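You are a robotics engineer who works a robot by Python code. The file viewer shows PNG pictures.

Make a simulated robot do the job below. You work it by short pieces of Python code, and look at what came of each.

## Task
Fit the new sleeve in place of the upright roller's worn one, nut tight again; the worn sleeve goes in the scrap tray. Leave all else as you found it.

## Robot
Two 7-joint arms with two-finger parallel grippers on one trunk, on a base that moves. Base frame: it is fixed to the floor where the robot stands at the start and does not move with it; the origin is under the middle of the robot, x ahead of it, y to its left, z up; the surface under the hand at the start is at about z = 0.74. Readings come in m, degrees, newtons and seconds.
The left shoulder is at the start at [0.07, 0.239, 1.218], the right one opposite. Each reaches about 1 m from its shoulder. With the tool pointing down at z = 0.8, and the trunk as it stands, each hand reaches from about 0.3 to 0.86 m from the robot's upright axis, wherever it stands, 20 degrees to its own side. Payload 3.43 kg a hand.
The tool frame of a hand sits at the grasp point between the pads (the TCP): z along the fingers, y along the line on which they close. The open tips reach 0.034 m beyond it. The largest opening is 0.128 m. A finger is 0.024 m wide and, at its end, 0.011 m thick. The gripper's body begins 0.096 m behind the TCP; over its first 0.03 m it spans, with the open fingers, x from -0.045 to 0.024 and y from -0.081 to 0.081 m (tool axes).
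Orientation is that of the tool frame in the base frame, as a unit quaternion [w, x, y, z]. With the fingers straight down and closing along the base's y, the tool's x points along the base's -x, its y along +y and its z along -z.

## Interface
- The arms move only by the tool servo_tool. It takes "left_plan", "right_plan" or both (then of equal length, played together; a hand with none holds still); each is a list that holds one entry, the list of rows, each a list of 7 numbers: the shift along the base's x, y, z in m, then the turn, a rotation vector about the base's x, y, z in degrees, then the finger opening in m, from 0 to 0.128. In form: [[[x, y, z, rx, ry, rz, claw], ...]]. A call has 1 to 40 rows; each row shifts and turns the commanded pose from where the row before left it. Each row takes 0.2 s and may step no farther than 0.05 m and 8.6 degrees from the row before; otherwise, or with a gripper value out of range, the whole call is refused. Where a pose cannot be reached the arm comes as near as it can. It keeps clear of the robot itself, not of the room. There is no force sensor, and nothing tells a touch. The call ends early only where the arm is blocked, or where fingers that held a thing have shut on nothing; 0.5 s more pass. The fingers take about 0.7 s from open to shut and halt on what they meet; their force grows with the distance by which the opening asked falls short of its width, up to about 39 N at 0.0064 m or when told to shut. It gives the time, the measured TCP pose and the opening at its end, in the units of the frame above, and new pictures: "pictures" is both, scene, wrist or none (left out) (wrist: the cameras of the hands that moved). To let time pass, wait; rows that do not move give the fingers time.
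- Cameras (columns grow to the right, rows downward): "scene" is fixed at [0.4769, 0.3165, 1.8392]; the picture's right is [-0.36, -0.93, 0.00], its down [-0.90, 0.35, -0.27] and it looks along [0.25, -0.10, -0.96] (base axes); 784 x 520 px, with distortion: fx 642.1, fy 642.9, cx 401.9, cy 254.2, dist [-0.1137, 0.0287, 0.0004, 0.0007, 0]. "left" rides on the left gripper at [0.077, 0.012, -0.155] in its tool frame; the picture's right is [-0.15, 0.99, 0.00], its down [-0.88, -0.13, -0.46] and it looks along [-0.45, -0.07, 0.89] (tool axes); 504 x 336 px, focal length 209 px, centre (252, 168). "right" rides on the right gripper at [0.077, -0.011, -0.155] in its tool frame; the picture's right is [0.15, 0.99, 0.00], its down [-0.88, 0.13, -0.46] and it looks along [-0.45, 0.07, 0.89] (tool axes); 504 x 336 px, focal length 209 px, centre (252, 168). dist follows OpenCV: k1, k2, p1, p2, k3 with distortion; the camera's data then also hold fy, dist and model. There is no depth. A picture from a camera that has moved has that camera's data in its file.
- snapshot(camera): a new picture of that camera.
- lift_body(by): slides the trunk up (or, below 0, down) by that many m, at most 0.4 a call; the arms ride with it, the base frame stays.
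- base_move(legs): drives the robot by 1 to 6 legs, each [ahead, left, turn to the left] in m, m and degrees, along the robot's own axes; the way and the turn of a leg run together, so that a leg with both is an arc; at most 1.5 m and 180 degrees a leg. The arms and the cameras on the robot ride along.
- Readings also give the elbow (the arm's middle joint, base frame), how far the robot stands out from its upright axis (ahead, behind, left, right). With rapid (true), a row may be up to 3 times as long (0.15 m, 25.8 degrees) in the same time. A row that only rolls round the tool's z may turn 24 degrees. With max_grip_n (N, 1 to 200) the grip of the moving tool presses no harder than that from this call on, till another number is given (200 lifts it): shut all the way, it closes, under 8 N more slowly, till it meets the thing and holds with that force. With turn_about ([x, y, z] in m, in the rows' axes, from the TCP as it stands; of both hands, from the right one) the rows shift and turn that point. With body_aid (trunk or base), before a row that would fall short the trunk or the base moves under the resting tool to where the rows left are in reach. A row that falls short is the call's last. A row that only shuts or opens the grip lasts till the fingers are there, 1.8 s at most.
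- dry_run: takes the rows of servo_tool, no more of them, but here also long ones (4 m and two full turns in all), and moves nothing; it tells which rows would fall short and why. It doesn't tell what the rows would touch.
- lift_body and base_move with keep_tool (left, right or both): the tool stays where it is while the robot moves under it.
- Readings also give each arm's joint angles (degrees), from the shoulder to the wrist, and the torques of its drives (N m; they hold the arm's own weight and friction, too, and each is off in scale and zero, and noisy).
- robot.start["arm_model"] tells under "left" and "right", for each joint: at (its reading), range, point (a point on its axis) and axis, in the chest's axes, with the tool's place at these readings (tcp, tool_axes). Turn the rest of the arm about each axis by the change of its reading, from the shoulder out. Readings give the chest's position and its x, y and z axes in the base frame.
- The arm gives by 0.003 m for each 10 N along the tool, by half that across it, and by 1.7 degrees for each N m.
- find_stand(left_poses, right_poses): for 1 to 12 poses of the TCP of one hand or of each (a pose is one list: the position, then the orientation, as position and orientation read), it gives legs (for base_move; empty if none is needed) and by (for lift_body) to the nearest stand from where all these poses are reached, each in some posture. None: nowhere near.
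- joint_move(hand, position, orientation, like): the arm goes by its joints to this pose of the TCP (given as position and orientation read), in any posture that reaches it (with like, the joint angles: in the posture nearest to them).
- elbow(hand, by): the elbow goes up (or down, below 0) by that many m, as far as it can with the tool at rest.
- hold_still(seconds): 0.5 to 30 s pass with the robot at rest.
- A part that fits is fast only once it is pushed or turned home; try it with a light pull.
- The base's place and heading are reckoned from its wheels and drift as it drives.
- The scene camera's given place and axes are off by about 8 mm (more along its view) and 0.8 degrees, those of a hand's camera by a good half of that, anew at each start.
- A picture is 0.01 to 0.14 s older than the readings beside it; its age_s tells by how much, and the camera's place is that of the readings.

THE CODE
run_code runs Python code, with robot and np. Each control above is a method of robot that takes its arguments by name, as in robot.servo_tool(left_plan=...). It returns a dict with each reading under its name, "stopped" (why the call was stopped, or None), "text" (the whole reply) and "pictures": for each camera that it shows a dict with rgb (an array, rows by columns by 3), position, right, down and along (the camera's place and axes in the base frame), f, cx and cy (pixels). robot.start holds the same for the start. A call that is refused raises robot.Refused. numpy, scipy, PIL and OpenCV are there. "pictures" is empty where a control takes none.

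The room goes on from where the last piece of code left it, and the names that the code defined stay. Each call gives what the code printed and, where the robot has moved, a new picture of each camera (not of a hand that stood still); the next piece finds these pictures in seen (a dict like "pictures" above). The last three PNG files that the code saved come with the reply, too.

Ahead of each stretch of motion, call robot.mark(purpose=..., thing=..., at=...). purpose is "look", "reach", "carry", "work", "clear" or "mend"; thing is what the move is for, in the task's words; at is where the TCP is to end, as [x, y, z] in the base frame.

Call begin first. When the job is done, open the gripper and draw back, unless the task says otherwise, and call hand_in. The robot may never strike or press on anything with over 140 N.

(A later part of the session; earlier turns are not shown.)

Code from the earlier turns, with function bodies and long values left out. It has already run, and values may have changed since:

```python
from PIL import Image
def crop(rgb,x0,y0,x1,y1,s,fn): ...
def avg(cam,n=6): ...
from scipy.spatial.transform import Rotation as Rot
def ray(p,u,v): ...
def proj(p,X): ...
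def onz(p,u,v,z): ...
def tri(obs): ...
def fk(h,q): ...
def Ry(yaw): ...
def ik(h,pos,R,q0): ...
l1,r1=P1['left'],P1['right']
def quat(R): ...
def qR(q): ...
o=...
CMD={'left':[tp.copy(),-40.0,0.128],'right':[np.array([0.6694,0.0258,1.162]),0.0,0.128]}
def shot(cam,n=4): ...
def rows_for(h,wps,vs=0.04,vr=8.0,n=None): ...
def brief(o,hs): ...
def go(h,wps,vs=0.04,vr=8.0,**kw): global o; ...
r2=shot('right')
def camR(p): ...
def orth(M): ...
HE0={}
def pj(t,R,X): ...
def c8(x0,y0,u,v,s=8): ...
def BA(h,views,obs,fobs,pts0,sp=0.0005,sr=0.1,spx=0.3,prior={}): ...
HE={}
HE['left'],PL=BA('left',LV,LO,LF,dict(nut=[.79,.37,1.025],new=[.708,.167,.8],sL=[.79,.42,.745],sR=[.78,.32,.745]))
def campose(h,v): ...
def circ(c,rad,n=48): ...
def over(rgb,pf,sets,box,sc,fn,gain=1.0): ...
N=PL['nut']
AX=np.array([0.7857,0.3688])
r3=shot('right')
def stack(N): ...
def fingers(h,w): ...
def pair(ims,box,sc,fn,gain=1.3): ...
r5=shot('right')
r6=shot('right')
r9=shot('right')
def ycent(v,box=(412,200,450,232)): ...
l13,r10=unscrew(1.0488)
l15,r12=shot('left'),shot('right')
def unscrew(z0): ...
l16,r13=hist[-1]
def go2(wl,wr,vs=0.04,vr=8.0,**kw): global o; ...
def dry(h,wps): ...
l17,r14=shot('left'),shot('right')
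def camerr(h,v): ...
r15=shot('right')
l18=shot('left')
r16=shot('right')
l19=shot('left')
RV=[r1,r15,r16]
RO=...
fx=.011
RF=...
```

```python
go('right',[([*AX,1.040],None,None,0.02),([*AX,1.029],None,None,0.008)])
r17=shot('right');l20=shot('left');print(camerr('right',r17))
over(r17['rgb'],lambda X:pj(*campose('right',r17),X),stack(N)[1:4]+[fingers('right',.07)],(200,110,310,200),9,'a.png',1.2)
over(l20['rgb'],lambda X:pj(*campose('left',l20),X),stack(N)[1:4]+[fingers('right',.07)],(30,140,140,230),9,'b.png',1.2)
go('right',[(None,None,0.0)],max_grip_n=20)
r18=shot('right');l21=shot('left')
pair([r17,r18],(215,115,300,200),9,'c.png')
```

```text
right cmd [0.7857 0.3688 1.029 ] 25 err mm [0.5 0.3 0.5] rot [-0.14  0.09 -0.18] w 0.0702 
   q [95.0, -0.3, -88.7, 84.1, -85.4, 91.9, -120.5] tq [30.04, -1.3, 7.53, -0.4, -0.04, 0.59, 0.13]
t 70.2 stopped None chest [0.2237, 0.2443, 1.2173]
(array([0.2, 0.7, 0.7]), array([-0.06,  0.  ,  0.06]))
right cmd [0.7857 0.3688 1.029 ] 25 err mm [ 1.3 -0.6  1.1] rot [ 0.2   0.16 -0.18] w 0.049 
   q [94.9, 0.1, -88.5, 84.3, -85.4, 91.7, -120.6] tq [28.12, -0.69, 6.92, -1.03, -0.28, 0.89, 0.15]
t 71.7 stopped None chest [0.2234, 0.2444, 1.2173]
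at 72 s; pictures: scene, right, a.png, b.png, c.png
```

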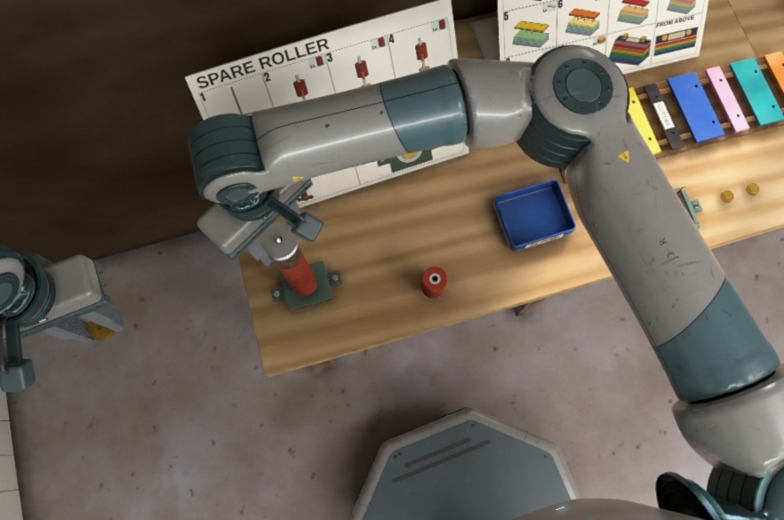

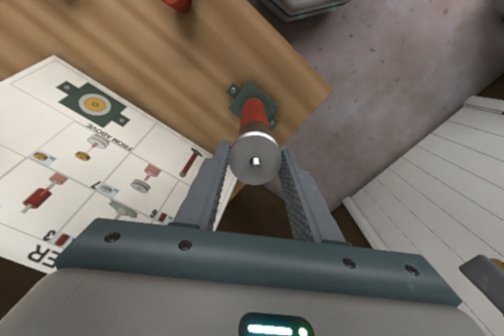

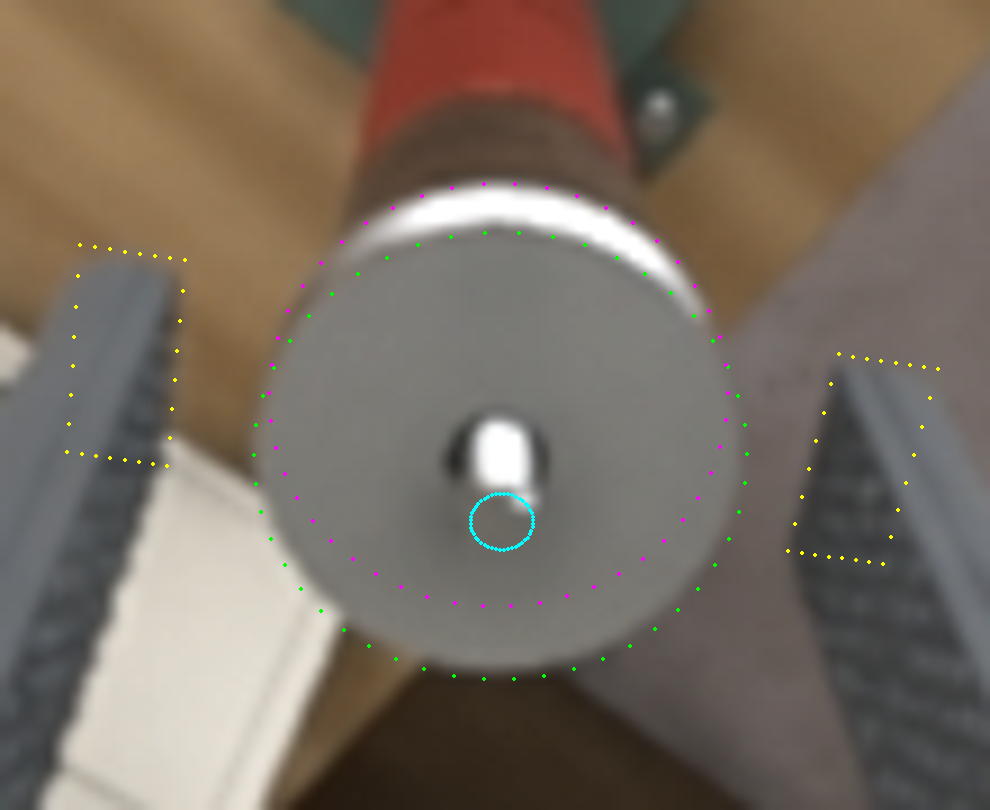

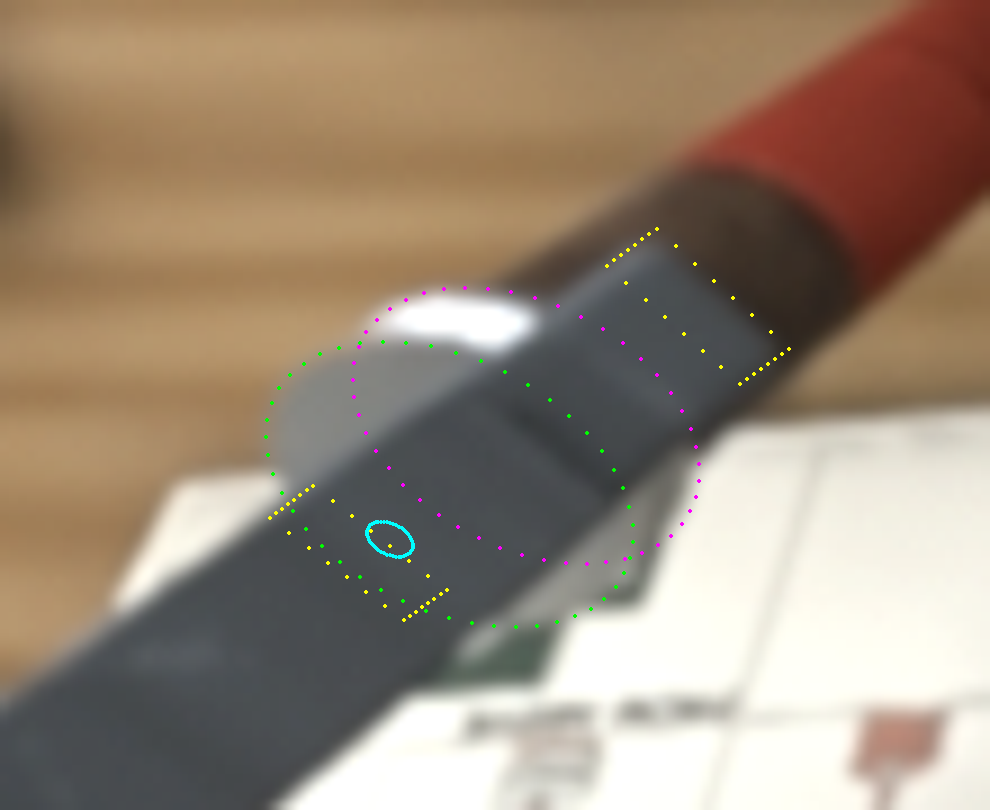

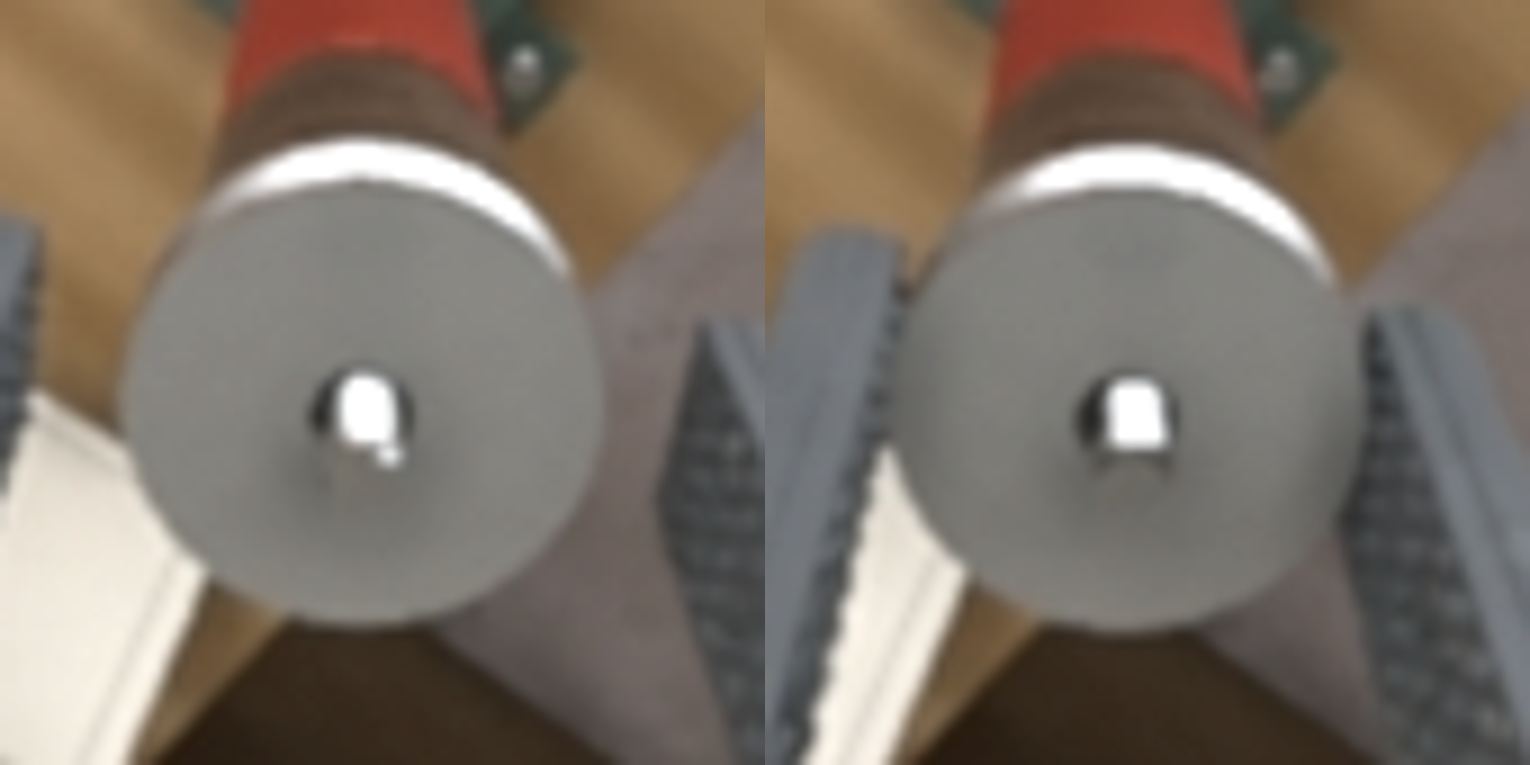

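```python
DS=np.array([0.797,0.213])
robot.mark(purpose='carry',thing='disc (set aside on the table)',at=[*DS,0.776])
go('right',[([*AX,1.04],None,None,0.006),([*AX,1.075],None,None,0.018)])
r19=shot('right');l22=shot('left')
if not o['stopped'] and o['right_width']>0.045:
    go('right',[([0.790,0.30,1.075],None,None,0.035),([0.795,0.235,1.04],None,None),([*DS,0.97],None,None),([*DS,0.83],None,None),([*DS,0.805],None,None,0.02)])
r20=shot('right');l23=shot('left');print(camerr('right',r20))
pair([r19,r20],(215,105,300,200),9,'a.png')
crop(l23['rgb'],0,80,200,230,6,'b.png');crop(r20['rgb'],0,0,504,336,3,'c.png')
```

```text
right cmd [0.7857 0.3688 1.075 ] 25 err mm [1.2 0.  2.2] rot [-0.16  0.2  -0.18] w 0.049 
   q [98.4, -0.5, -86.0, 82.5, -82.2, 94.9, -121.4] tq [28.48, -0.35, 8.94, -0.32, 0.03, 0.54, 0.2]
t 73.0 stopped None chest [0.2238, 0.2444, 1.2172]
right cmd [0.797 0.213 0.805] 25 err mm [0.7 1.4 1.5] rot [-0.16  0.2  -0.18] w 0.049 
   q [77.1, 18.1, -98.6, 93.8, -103.4, 78.5, -127.0] tq [28.56, -2.99, 8.52, 1.79, -0.16, 0.33, 0.14]
t 75.9 stopped None chest [0.2242, 0.243, 1.2169]
(array([1.3, 1.8, 1.4]), array([-0.05,  0.16,  0.05]))
at 76 s; pictures: scene, right, a.png, b.png, c.png
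```

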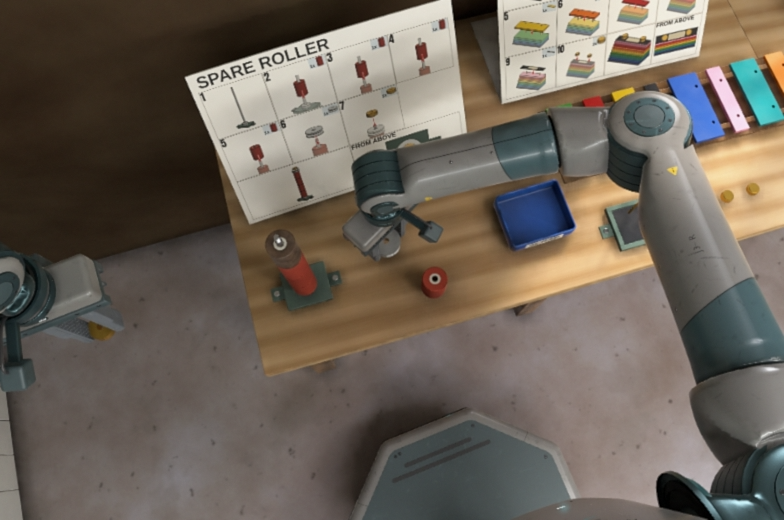

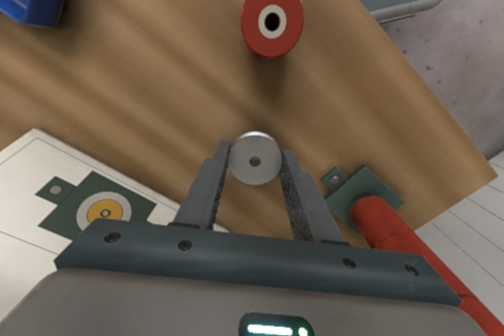

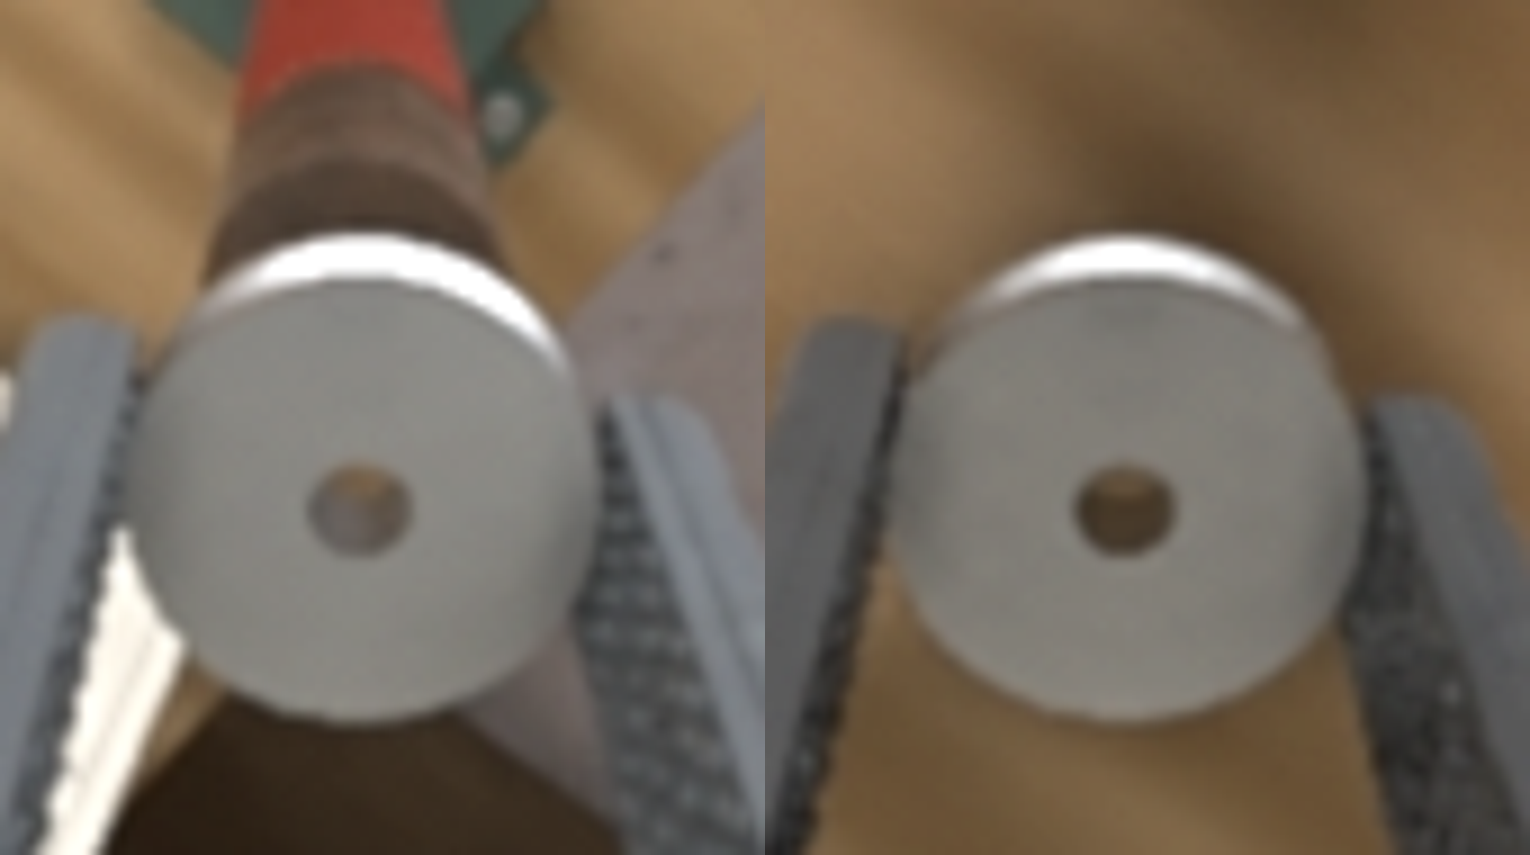

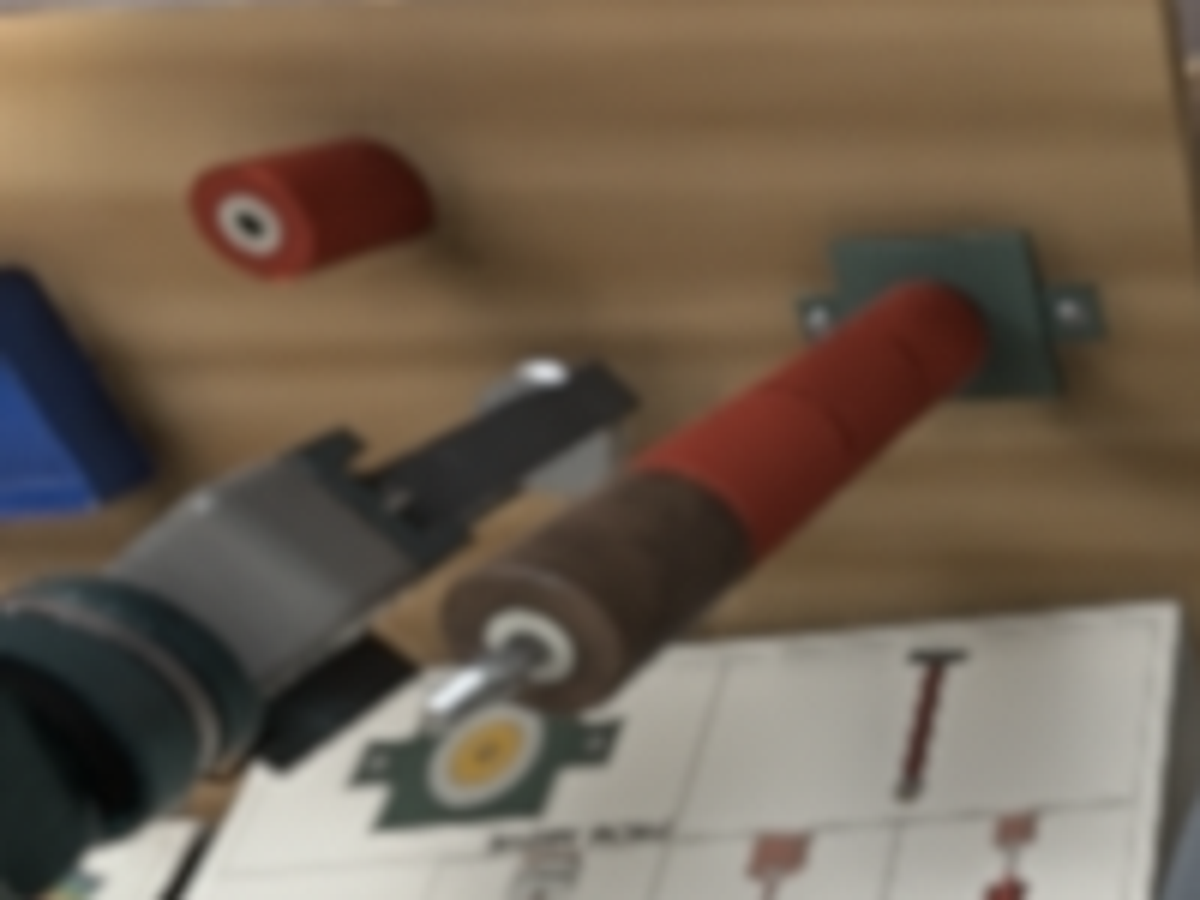

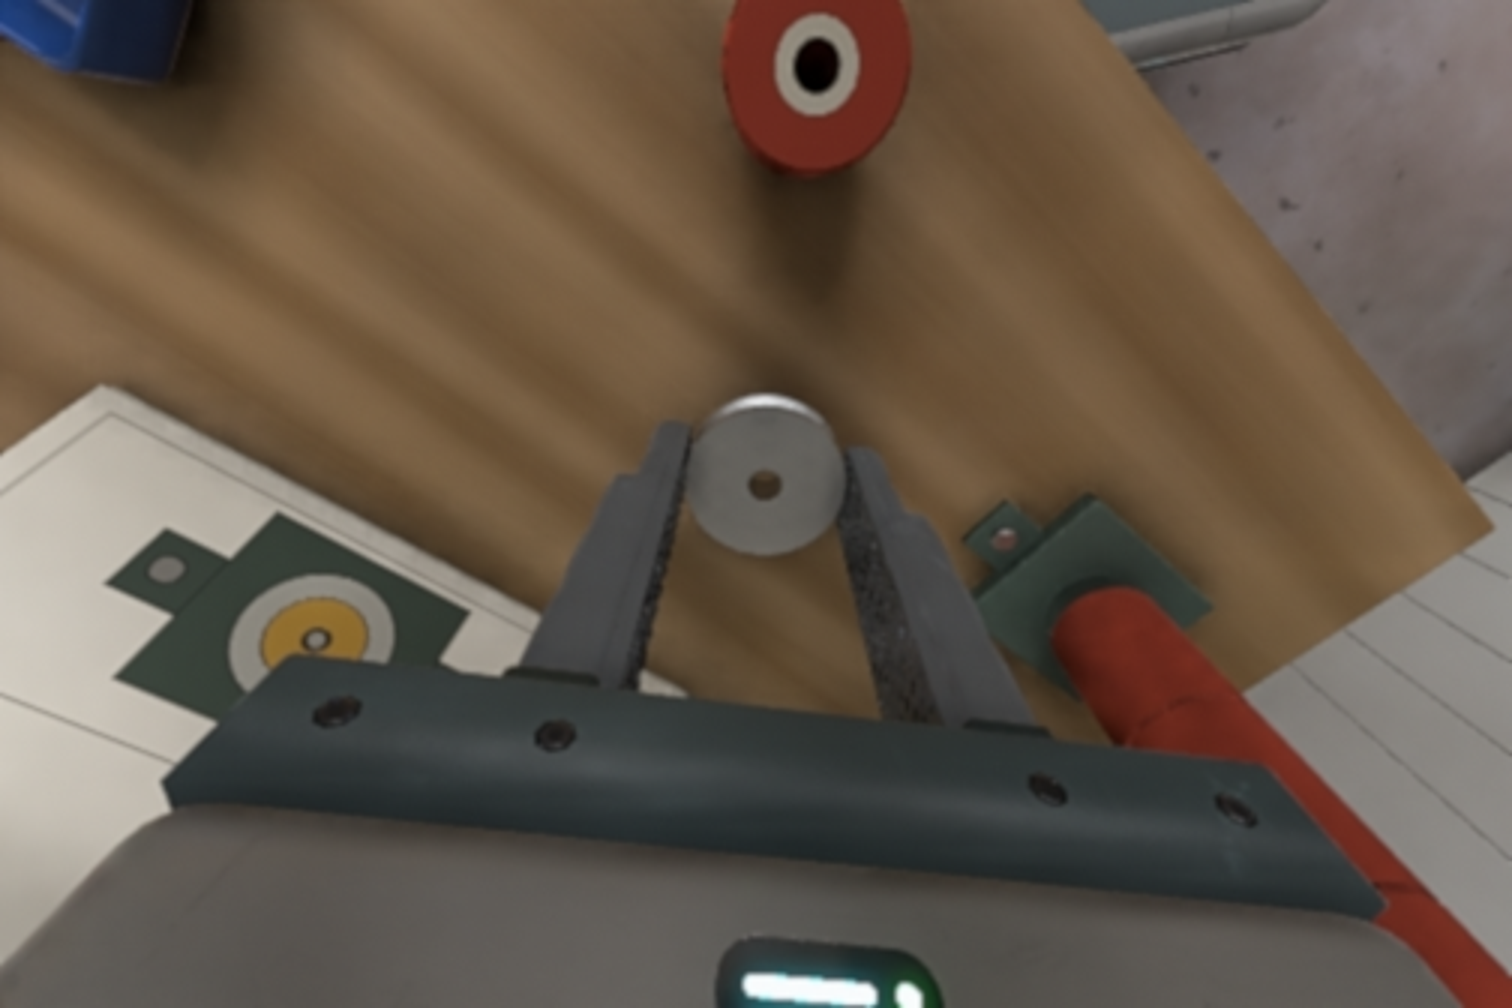

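```python
CMD['right'][0]=CMD['right'][0]+[0.0005,0.0002,0.0007]; r20['cmd']=(CMD['right'][0].copy(),25)
RV=[r1,r15,r16,r20]
RO2=RO+[(3,'new',c8(0,0,817,65,3),0.4),(3,'sR',c8(0,0,1005,539,3),0.5),(3,'cor',c8(0,0,1495,528,3),0.6),(1,'cor',c8(130,40,928,276,4),0.6),(0,'cor',c8(280,90,815,193,6),0.7)]
P0_=dict(PL);P0_['cor']=np.array([.66,.49,.74])
HE['right'],PR=BA('right',RV,RO2,RF,P0_,sp=0.0007,prior=dict(nut=(N,0.0007),new=(PL['new'],0.003),sL=(PL['sL'],np.array([.0015,.0015,.005])),sR=(PL['sR'],np.array([.0015,.0015,.005]))))
nw=PR['new']
over(l23['rgb'],lambda X:pj(*campose('left',l23),X),[circ(nw,.021),circ(nw-[0,0,.056],.021),circ([*AX,.994],.0205),circ([*AX,.938],.0205),circ([*AX,.882],.021),circ([*AX,.826],.021),circ([*AX,.77],.021)],(20,90,180,210),8,'a.png',1.2)
```

```text
0 nut [ 0.39 -0.01]
0 new [-0.04 -0.05]
0 sR [0.27 0.28]
1 new [-0.14  0.03]
1 sR [0.   0.03]
2 sR [-0.27 -0.4 ]
2 sL [ 0.18 -0.13]
2 nut [0.04 0.15]
3 new [0.07 0.03]
3 sR [ 0.08 -0.12]
3 cor [ 0.04 -0.06]
1 cor [0.1  0.23]
0 cor [-0.24 -0.1 ]
[0.011, 0.064, 0.034] [-0.26 -0.76]
[-0.011, 0.064, 0.034] [0.12 0.01]
[0.011, -0.064, 0.034] [-0.76  0.09]
[0.011, 0.0475, 0.034] [-0.05 -0.31]
[-0.011, 0.0475, 0.034] [-0.27  0.76]
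[0.011, -0.0475, 0.034] [ 0.75 -0.27]
[0.011, 0.035, 0.034] [-0.26 -0.  ]
[-0.011, 0.035, 0.034] [-0.54  0.35]
[0.011, -0.035, 0.034] [0.77 0.15]
dt [ 3.1554 -3.188   1.2769] [0.625  0.573  0.7352] dr [ 0.1998  0.1882 -0.3583]
[[-0.08  0.19  0.17  0.03 -0.01  0.02]
 [ 0.21 -0.08  0.07 -0.   -0.03 -0.01]
 [-0.17 -0.14  0.03 -0.03  0.03  0.  ]
 [-0.38  0.34 -0.03  0.    0.01  0.01]]
nut [0.7857 0.3685 1.0217] [0.6 0.6 0.6]
new [0.7042 0.1638 0.7965] [0.7 0.7 2. ]
sL [0.7896 0.4206 0.7489] [1.2 1.2 4.4]
sR [0.7802 0.3177 0.7424] [0.8 1.  1.9]
cor [0.6676 0.484  0.7355] [1.2 2.5 2.4]
at 76 s; pictures: a.png
```

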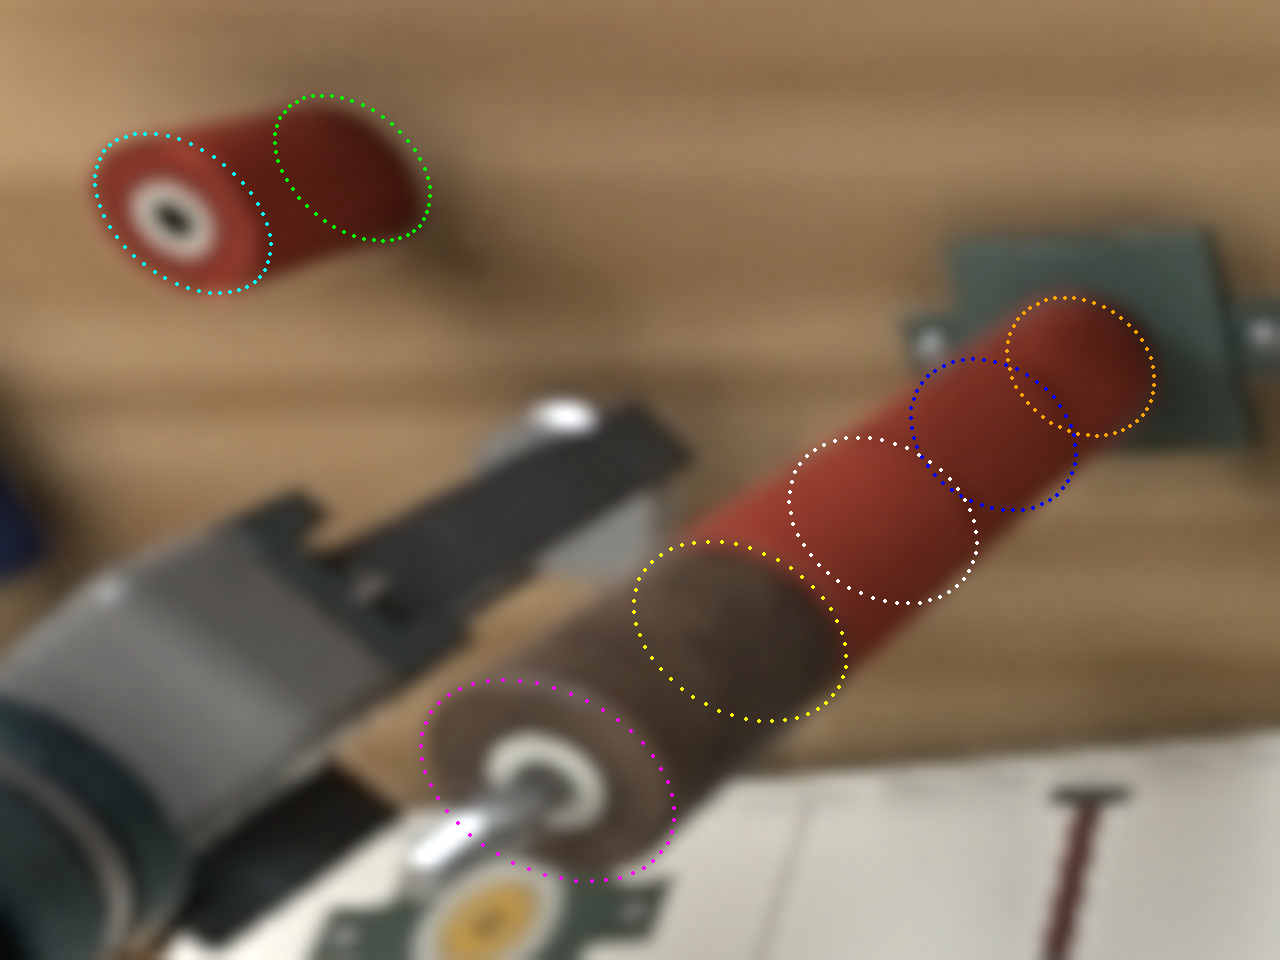

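```python
go('right',[([*DS,0.782],None,None,0.012),([*DS,0.7742],None,None,0.004)])
r21=shot('right');print(camerr('right',r21))
pair([r20,r21],(205,105,305,200),8,'a.png')
```

```text
right cmd [0.797  0.213  0.7742] 25 err mm [ 0.1 -1.   2. ] rot [-0.16  0.2  -0.18] w 0.049 
   q [74.8, 17.7, -99.8, 91.9, -105.5, 76.5, -127.7] tq [26.74, -2.94, 6.61, 0.56, -0.23, 0.5, -0.03]
t 77.0 stopped None chest [0.224, 0.243, 1.2169]
(array([-0.8, -0.7,  2.6]), array([ 0.  ,  0.17, -0.05]))
at 77 s; pictures: scene, right, a.png
```

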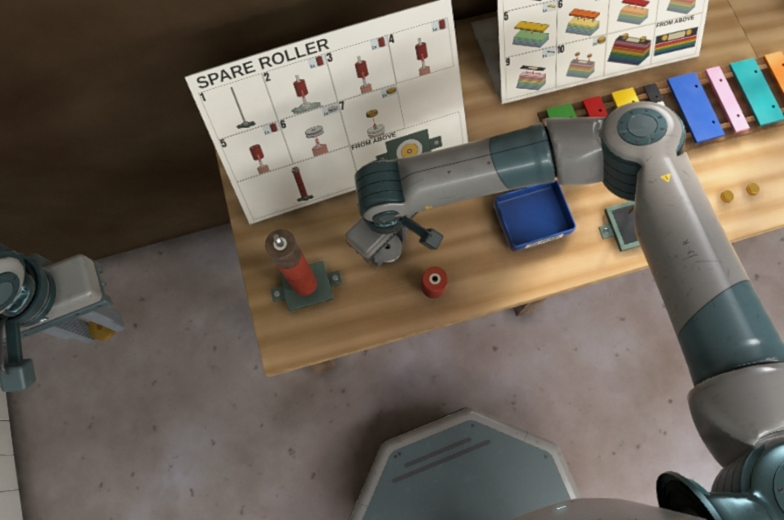

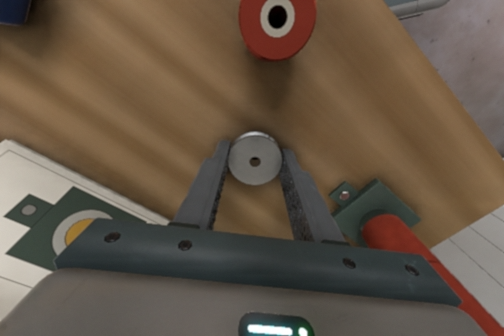

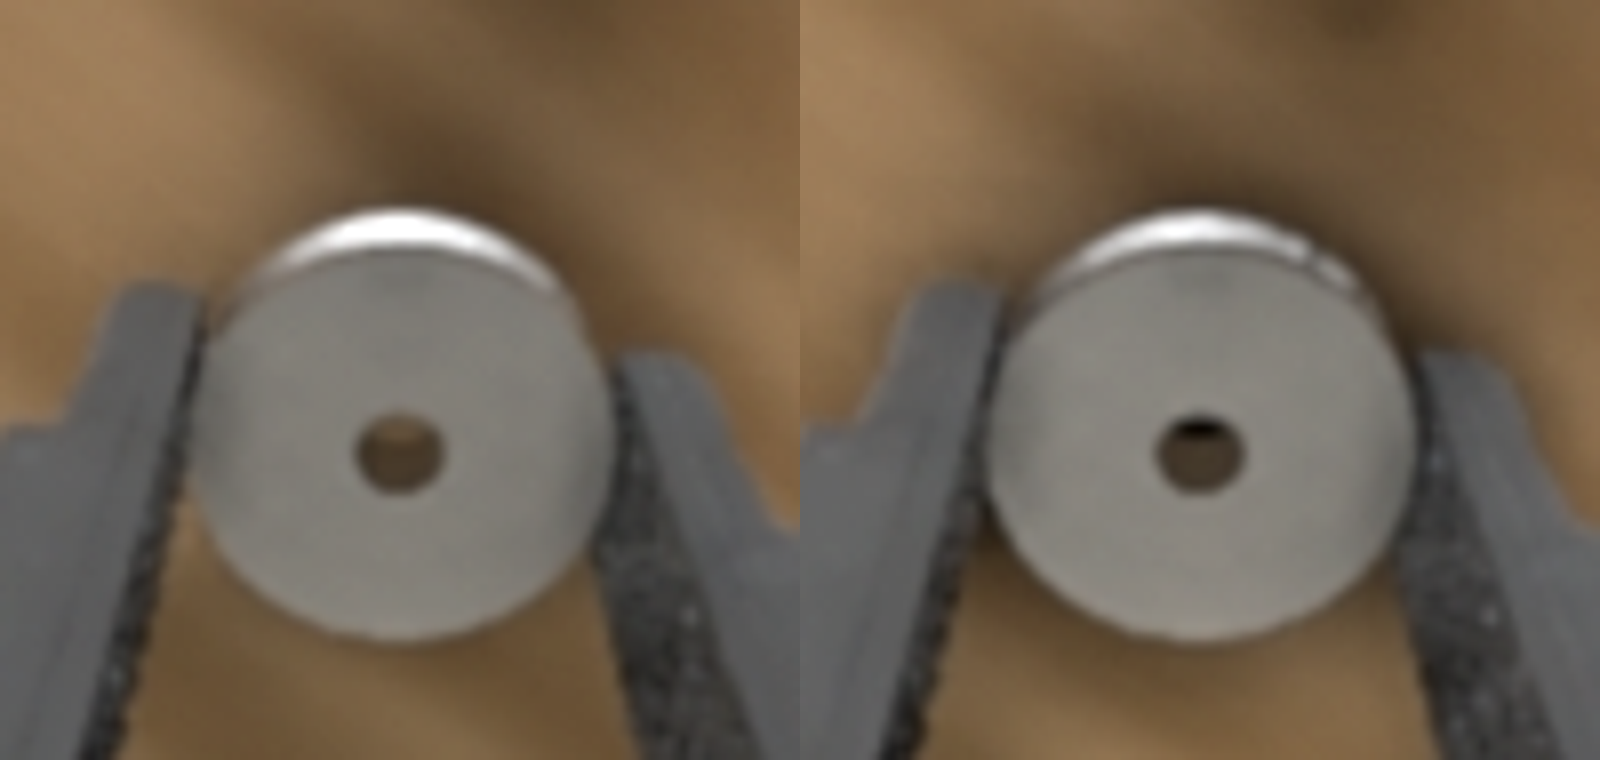

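```python
robot.mark(purpose='clear',thing='disc',at=[*DS,0.82])
go('right',[([*DS,0.776],None,0.066),(None,None,None)])
r22=shot('right')
robot.mark(purpose='reach',thing='worn sleeve',at=[*AX,0.992])
go('right',[([*DS,0.80],None,None,0.025),([*DS,0.98],None,None),([0.795,0.235,1.05],None,None),([0.790,0.29,1.082],None,None),([0.787,0.345,1.082],None,None,0.03),([*AX,1.07],None,None,0.015),([*AX,1.005],None,None,0.025),([*AX,0.992],None,None,0.008)])
r23=shot('right');l24=shot('left');print(camerr('right',r23))
pair([r21,r22],(205,105,305,200),8,'a.png')
over(r23['rgb'],lambda X:pj(*campose('right',r23),X),[circ(N,.003),circ([*AX,.994],.0205),circ([*AX,.994],.009),circ([*AX,.938],.0205)],(200,120,310,220),9,'b.png',1.2)
```

```text
right cmd [0.797 0.213 0.776] 25 err mm [ 0.2 -0.8  0. ] rot [-0.27  0.17 -0.18] w 0.0662 
   q [74.8, 17.7, -99.8, 91.8, -105.4, 76.5, -127.8] tq [27.47, -2.02, 8.32, 2.9, -0.05, 0.61, 0.04]
t 77.6 stopped None chest [0.2241, 0.243, 1.2169]
right cmd [0.7857 0.3688 0.992 ] 25 err mm [-1.1 -1.   0.1] rot [-0.27  0.17 -0.29] w 0.0662 
   q [92.3, -0.1, -90.9, 84.7, -87.7, 89.3, -120.3] tq [29.45, -1.18, 7.62, 0.04, -0.04, 0.46, 0.07]
t 81.8 stopped None chest [0.2238, 0.2445, 1.2179]
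(array([-0.5, -0.1,  0.7]), array([-0.11,  0.15, -0.01]))
at 82 s; pictures: scene, right, a.png, b.png
```

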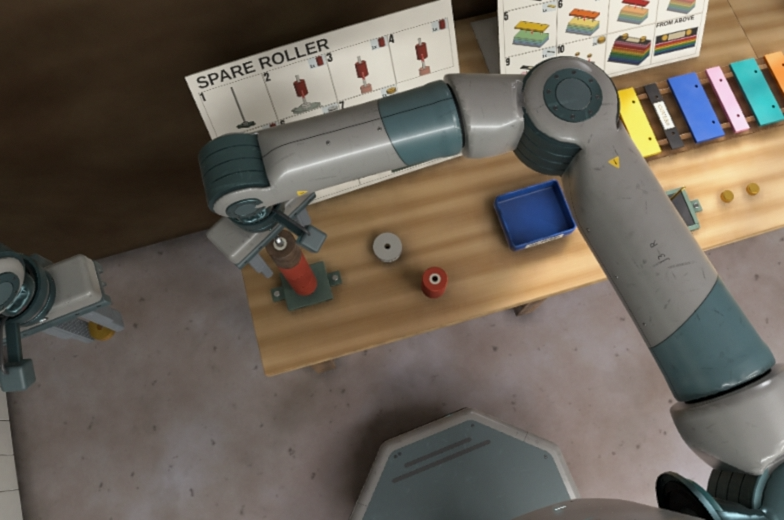

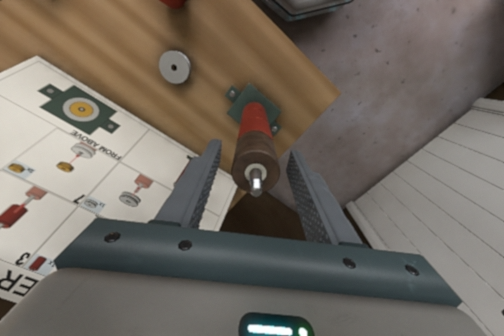

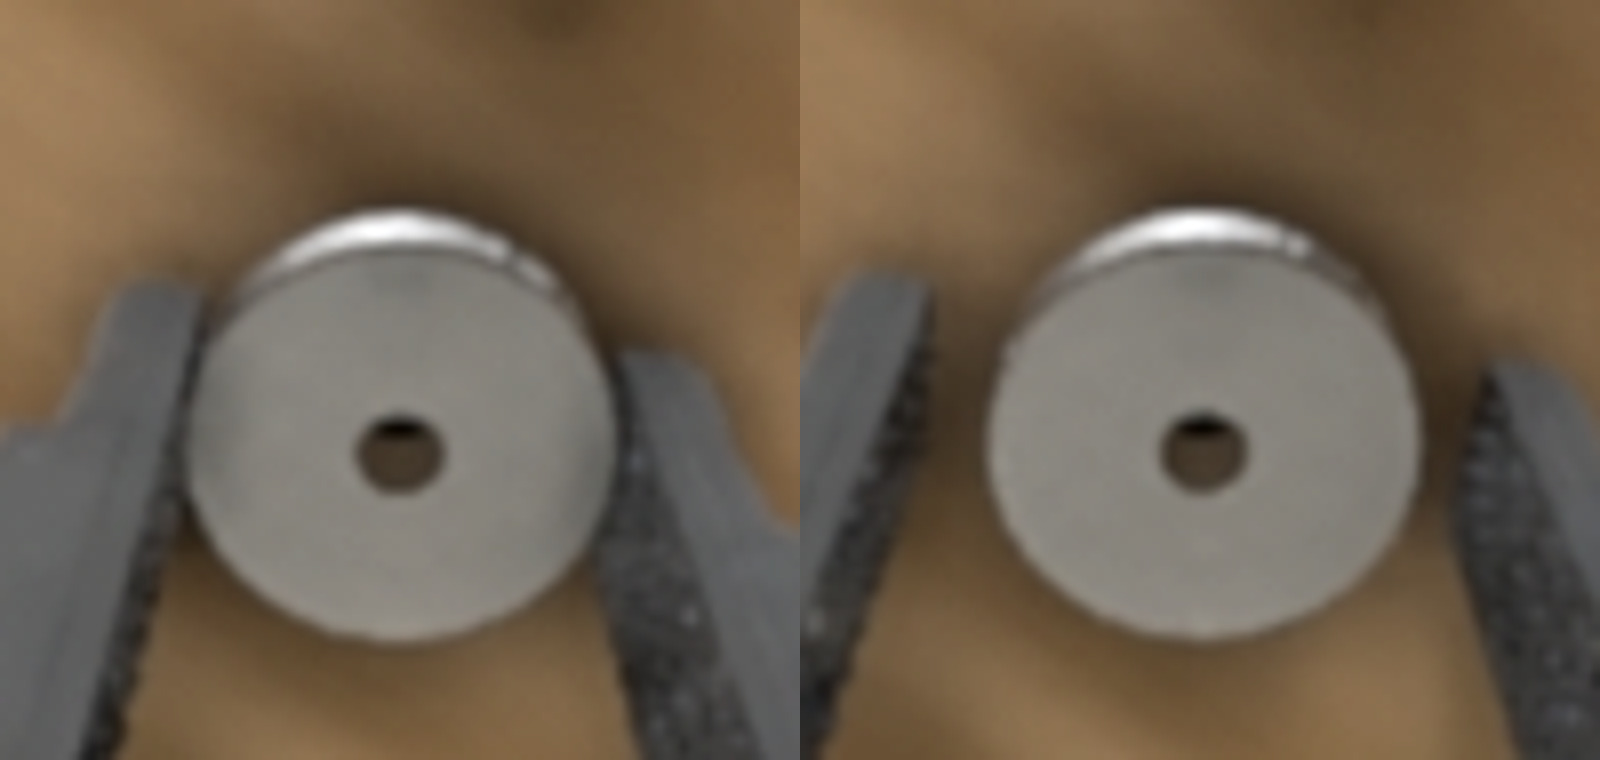

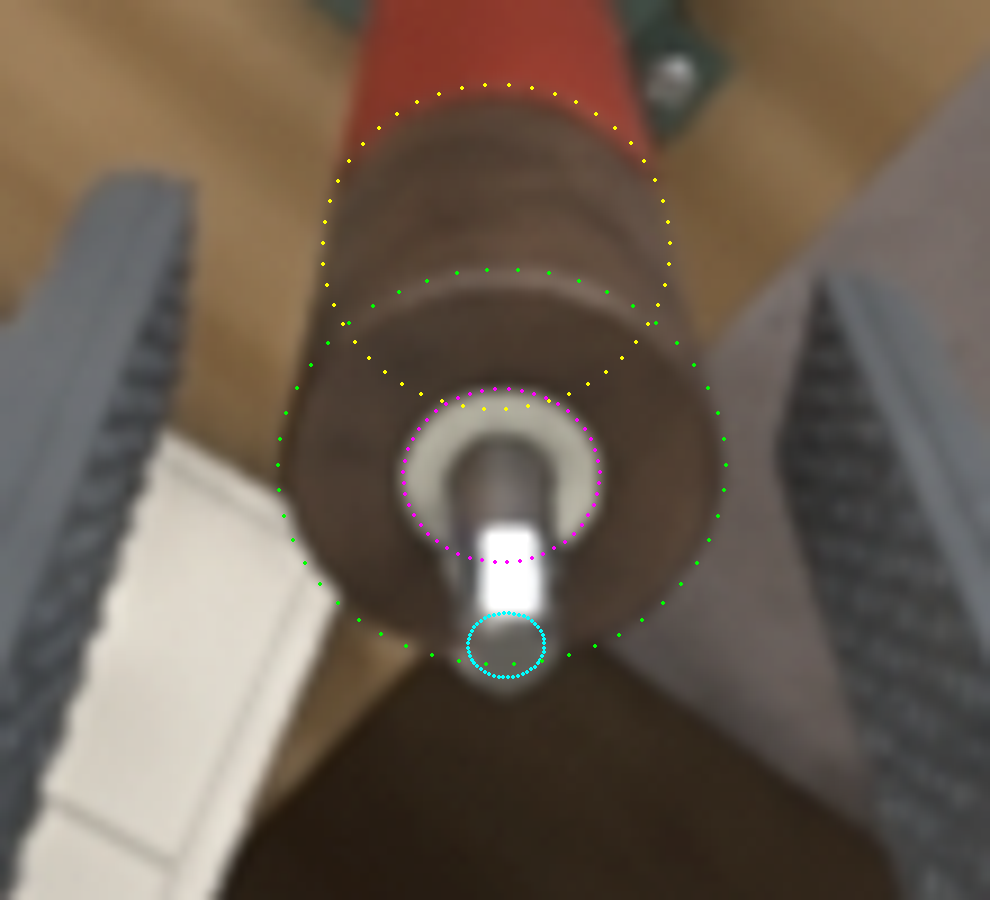

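```python
go('right',[(None,None,0.0)])
r24=shot('right');l25=shot('left')
robot.mark(purpose='carry',thing='worn sleeve (to the scrap tray)',at=[0.75,-0.05,0.80])
go('right',[([*AX,1.004],None,None,0.006),([*AX,1.083],None,None,0.016)])
r25=shot('right');l26=shot('left');print(camerr('right',r25))
pair([r24,r25],(210,90,300,210),8,'a.png');pair([l25,l26],(0,140,130,260),6,'b.png')
A=np.array(Image.fromarray(r15['rgb'][10:110,90:190]).resize((800,800),Image.BICUBIC));B=np.array(Image.fromarray(r1['rgb'][75:175,170:270]).resize((800,800),Image.BICUBIC))
Image.fromarray(np.concatenate([A,B],1)).save('c.png')
```

```text
right cmd [0.7857 0.3688 0.992 ] 25 err mm [-0.7 -0.2 -0.7] rot [-0.25  0.06 -0.18] w 0.0412 
   q [92.3, -0.1, -91.0, 84.7, -87.8, 89.3, -120.1] tq [27.74, -1.77, 8.42, -0.92, -0.03, 0.53, -0.04]
t 83.3 stopped None chest [0.2237, 0.2447, 1.2179]
right cmd [0.7857 0.3688 1.083 ] 25 err mm [0.3 0.7 1.1] rot [-0.19  0.31 -0.29] w 0.0415 
   q [99.0, -0.6, -85.8, 82.2, -81.6, 95.3, -121.5] tq [29.73, -0.77, 7.8, -0.48, 0.08, 0.57, -0.01]
t 85.1 stopped None chest [0.2237, 0.2446, 1.2179]
(array([0.8, 1. , 0.5]), array([-0.07,  0.27,  0.02]))
at 85 s; pictures: scene, right, a.png, b.png, c.png
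```

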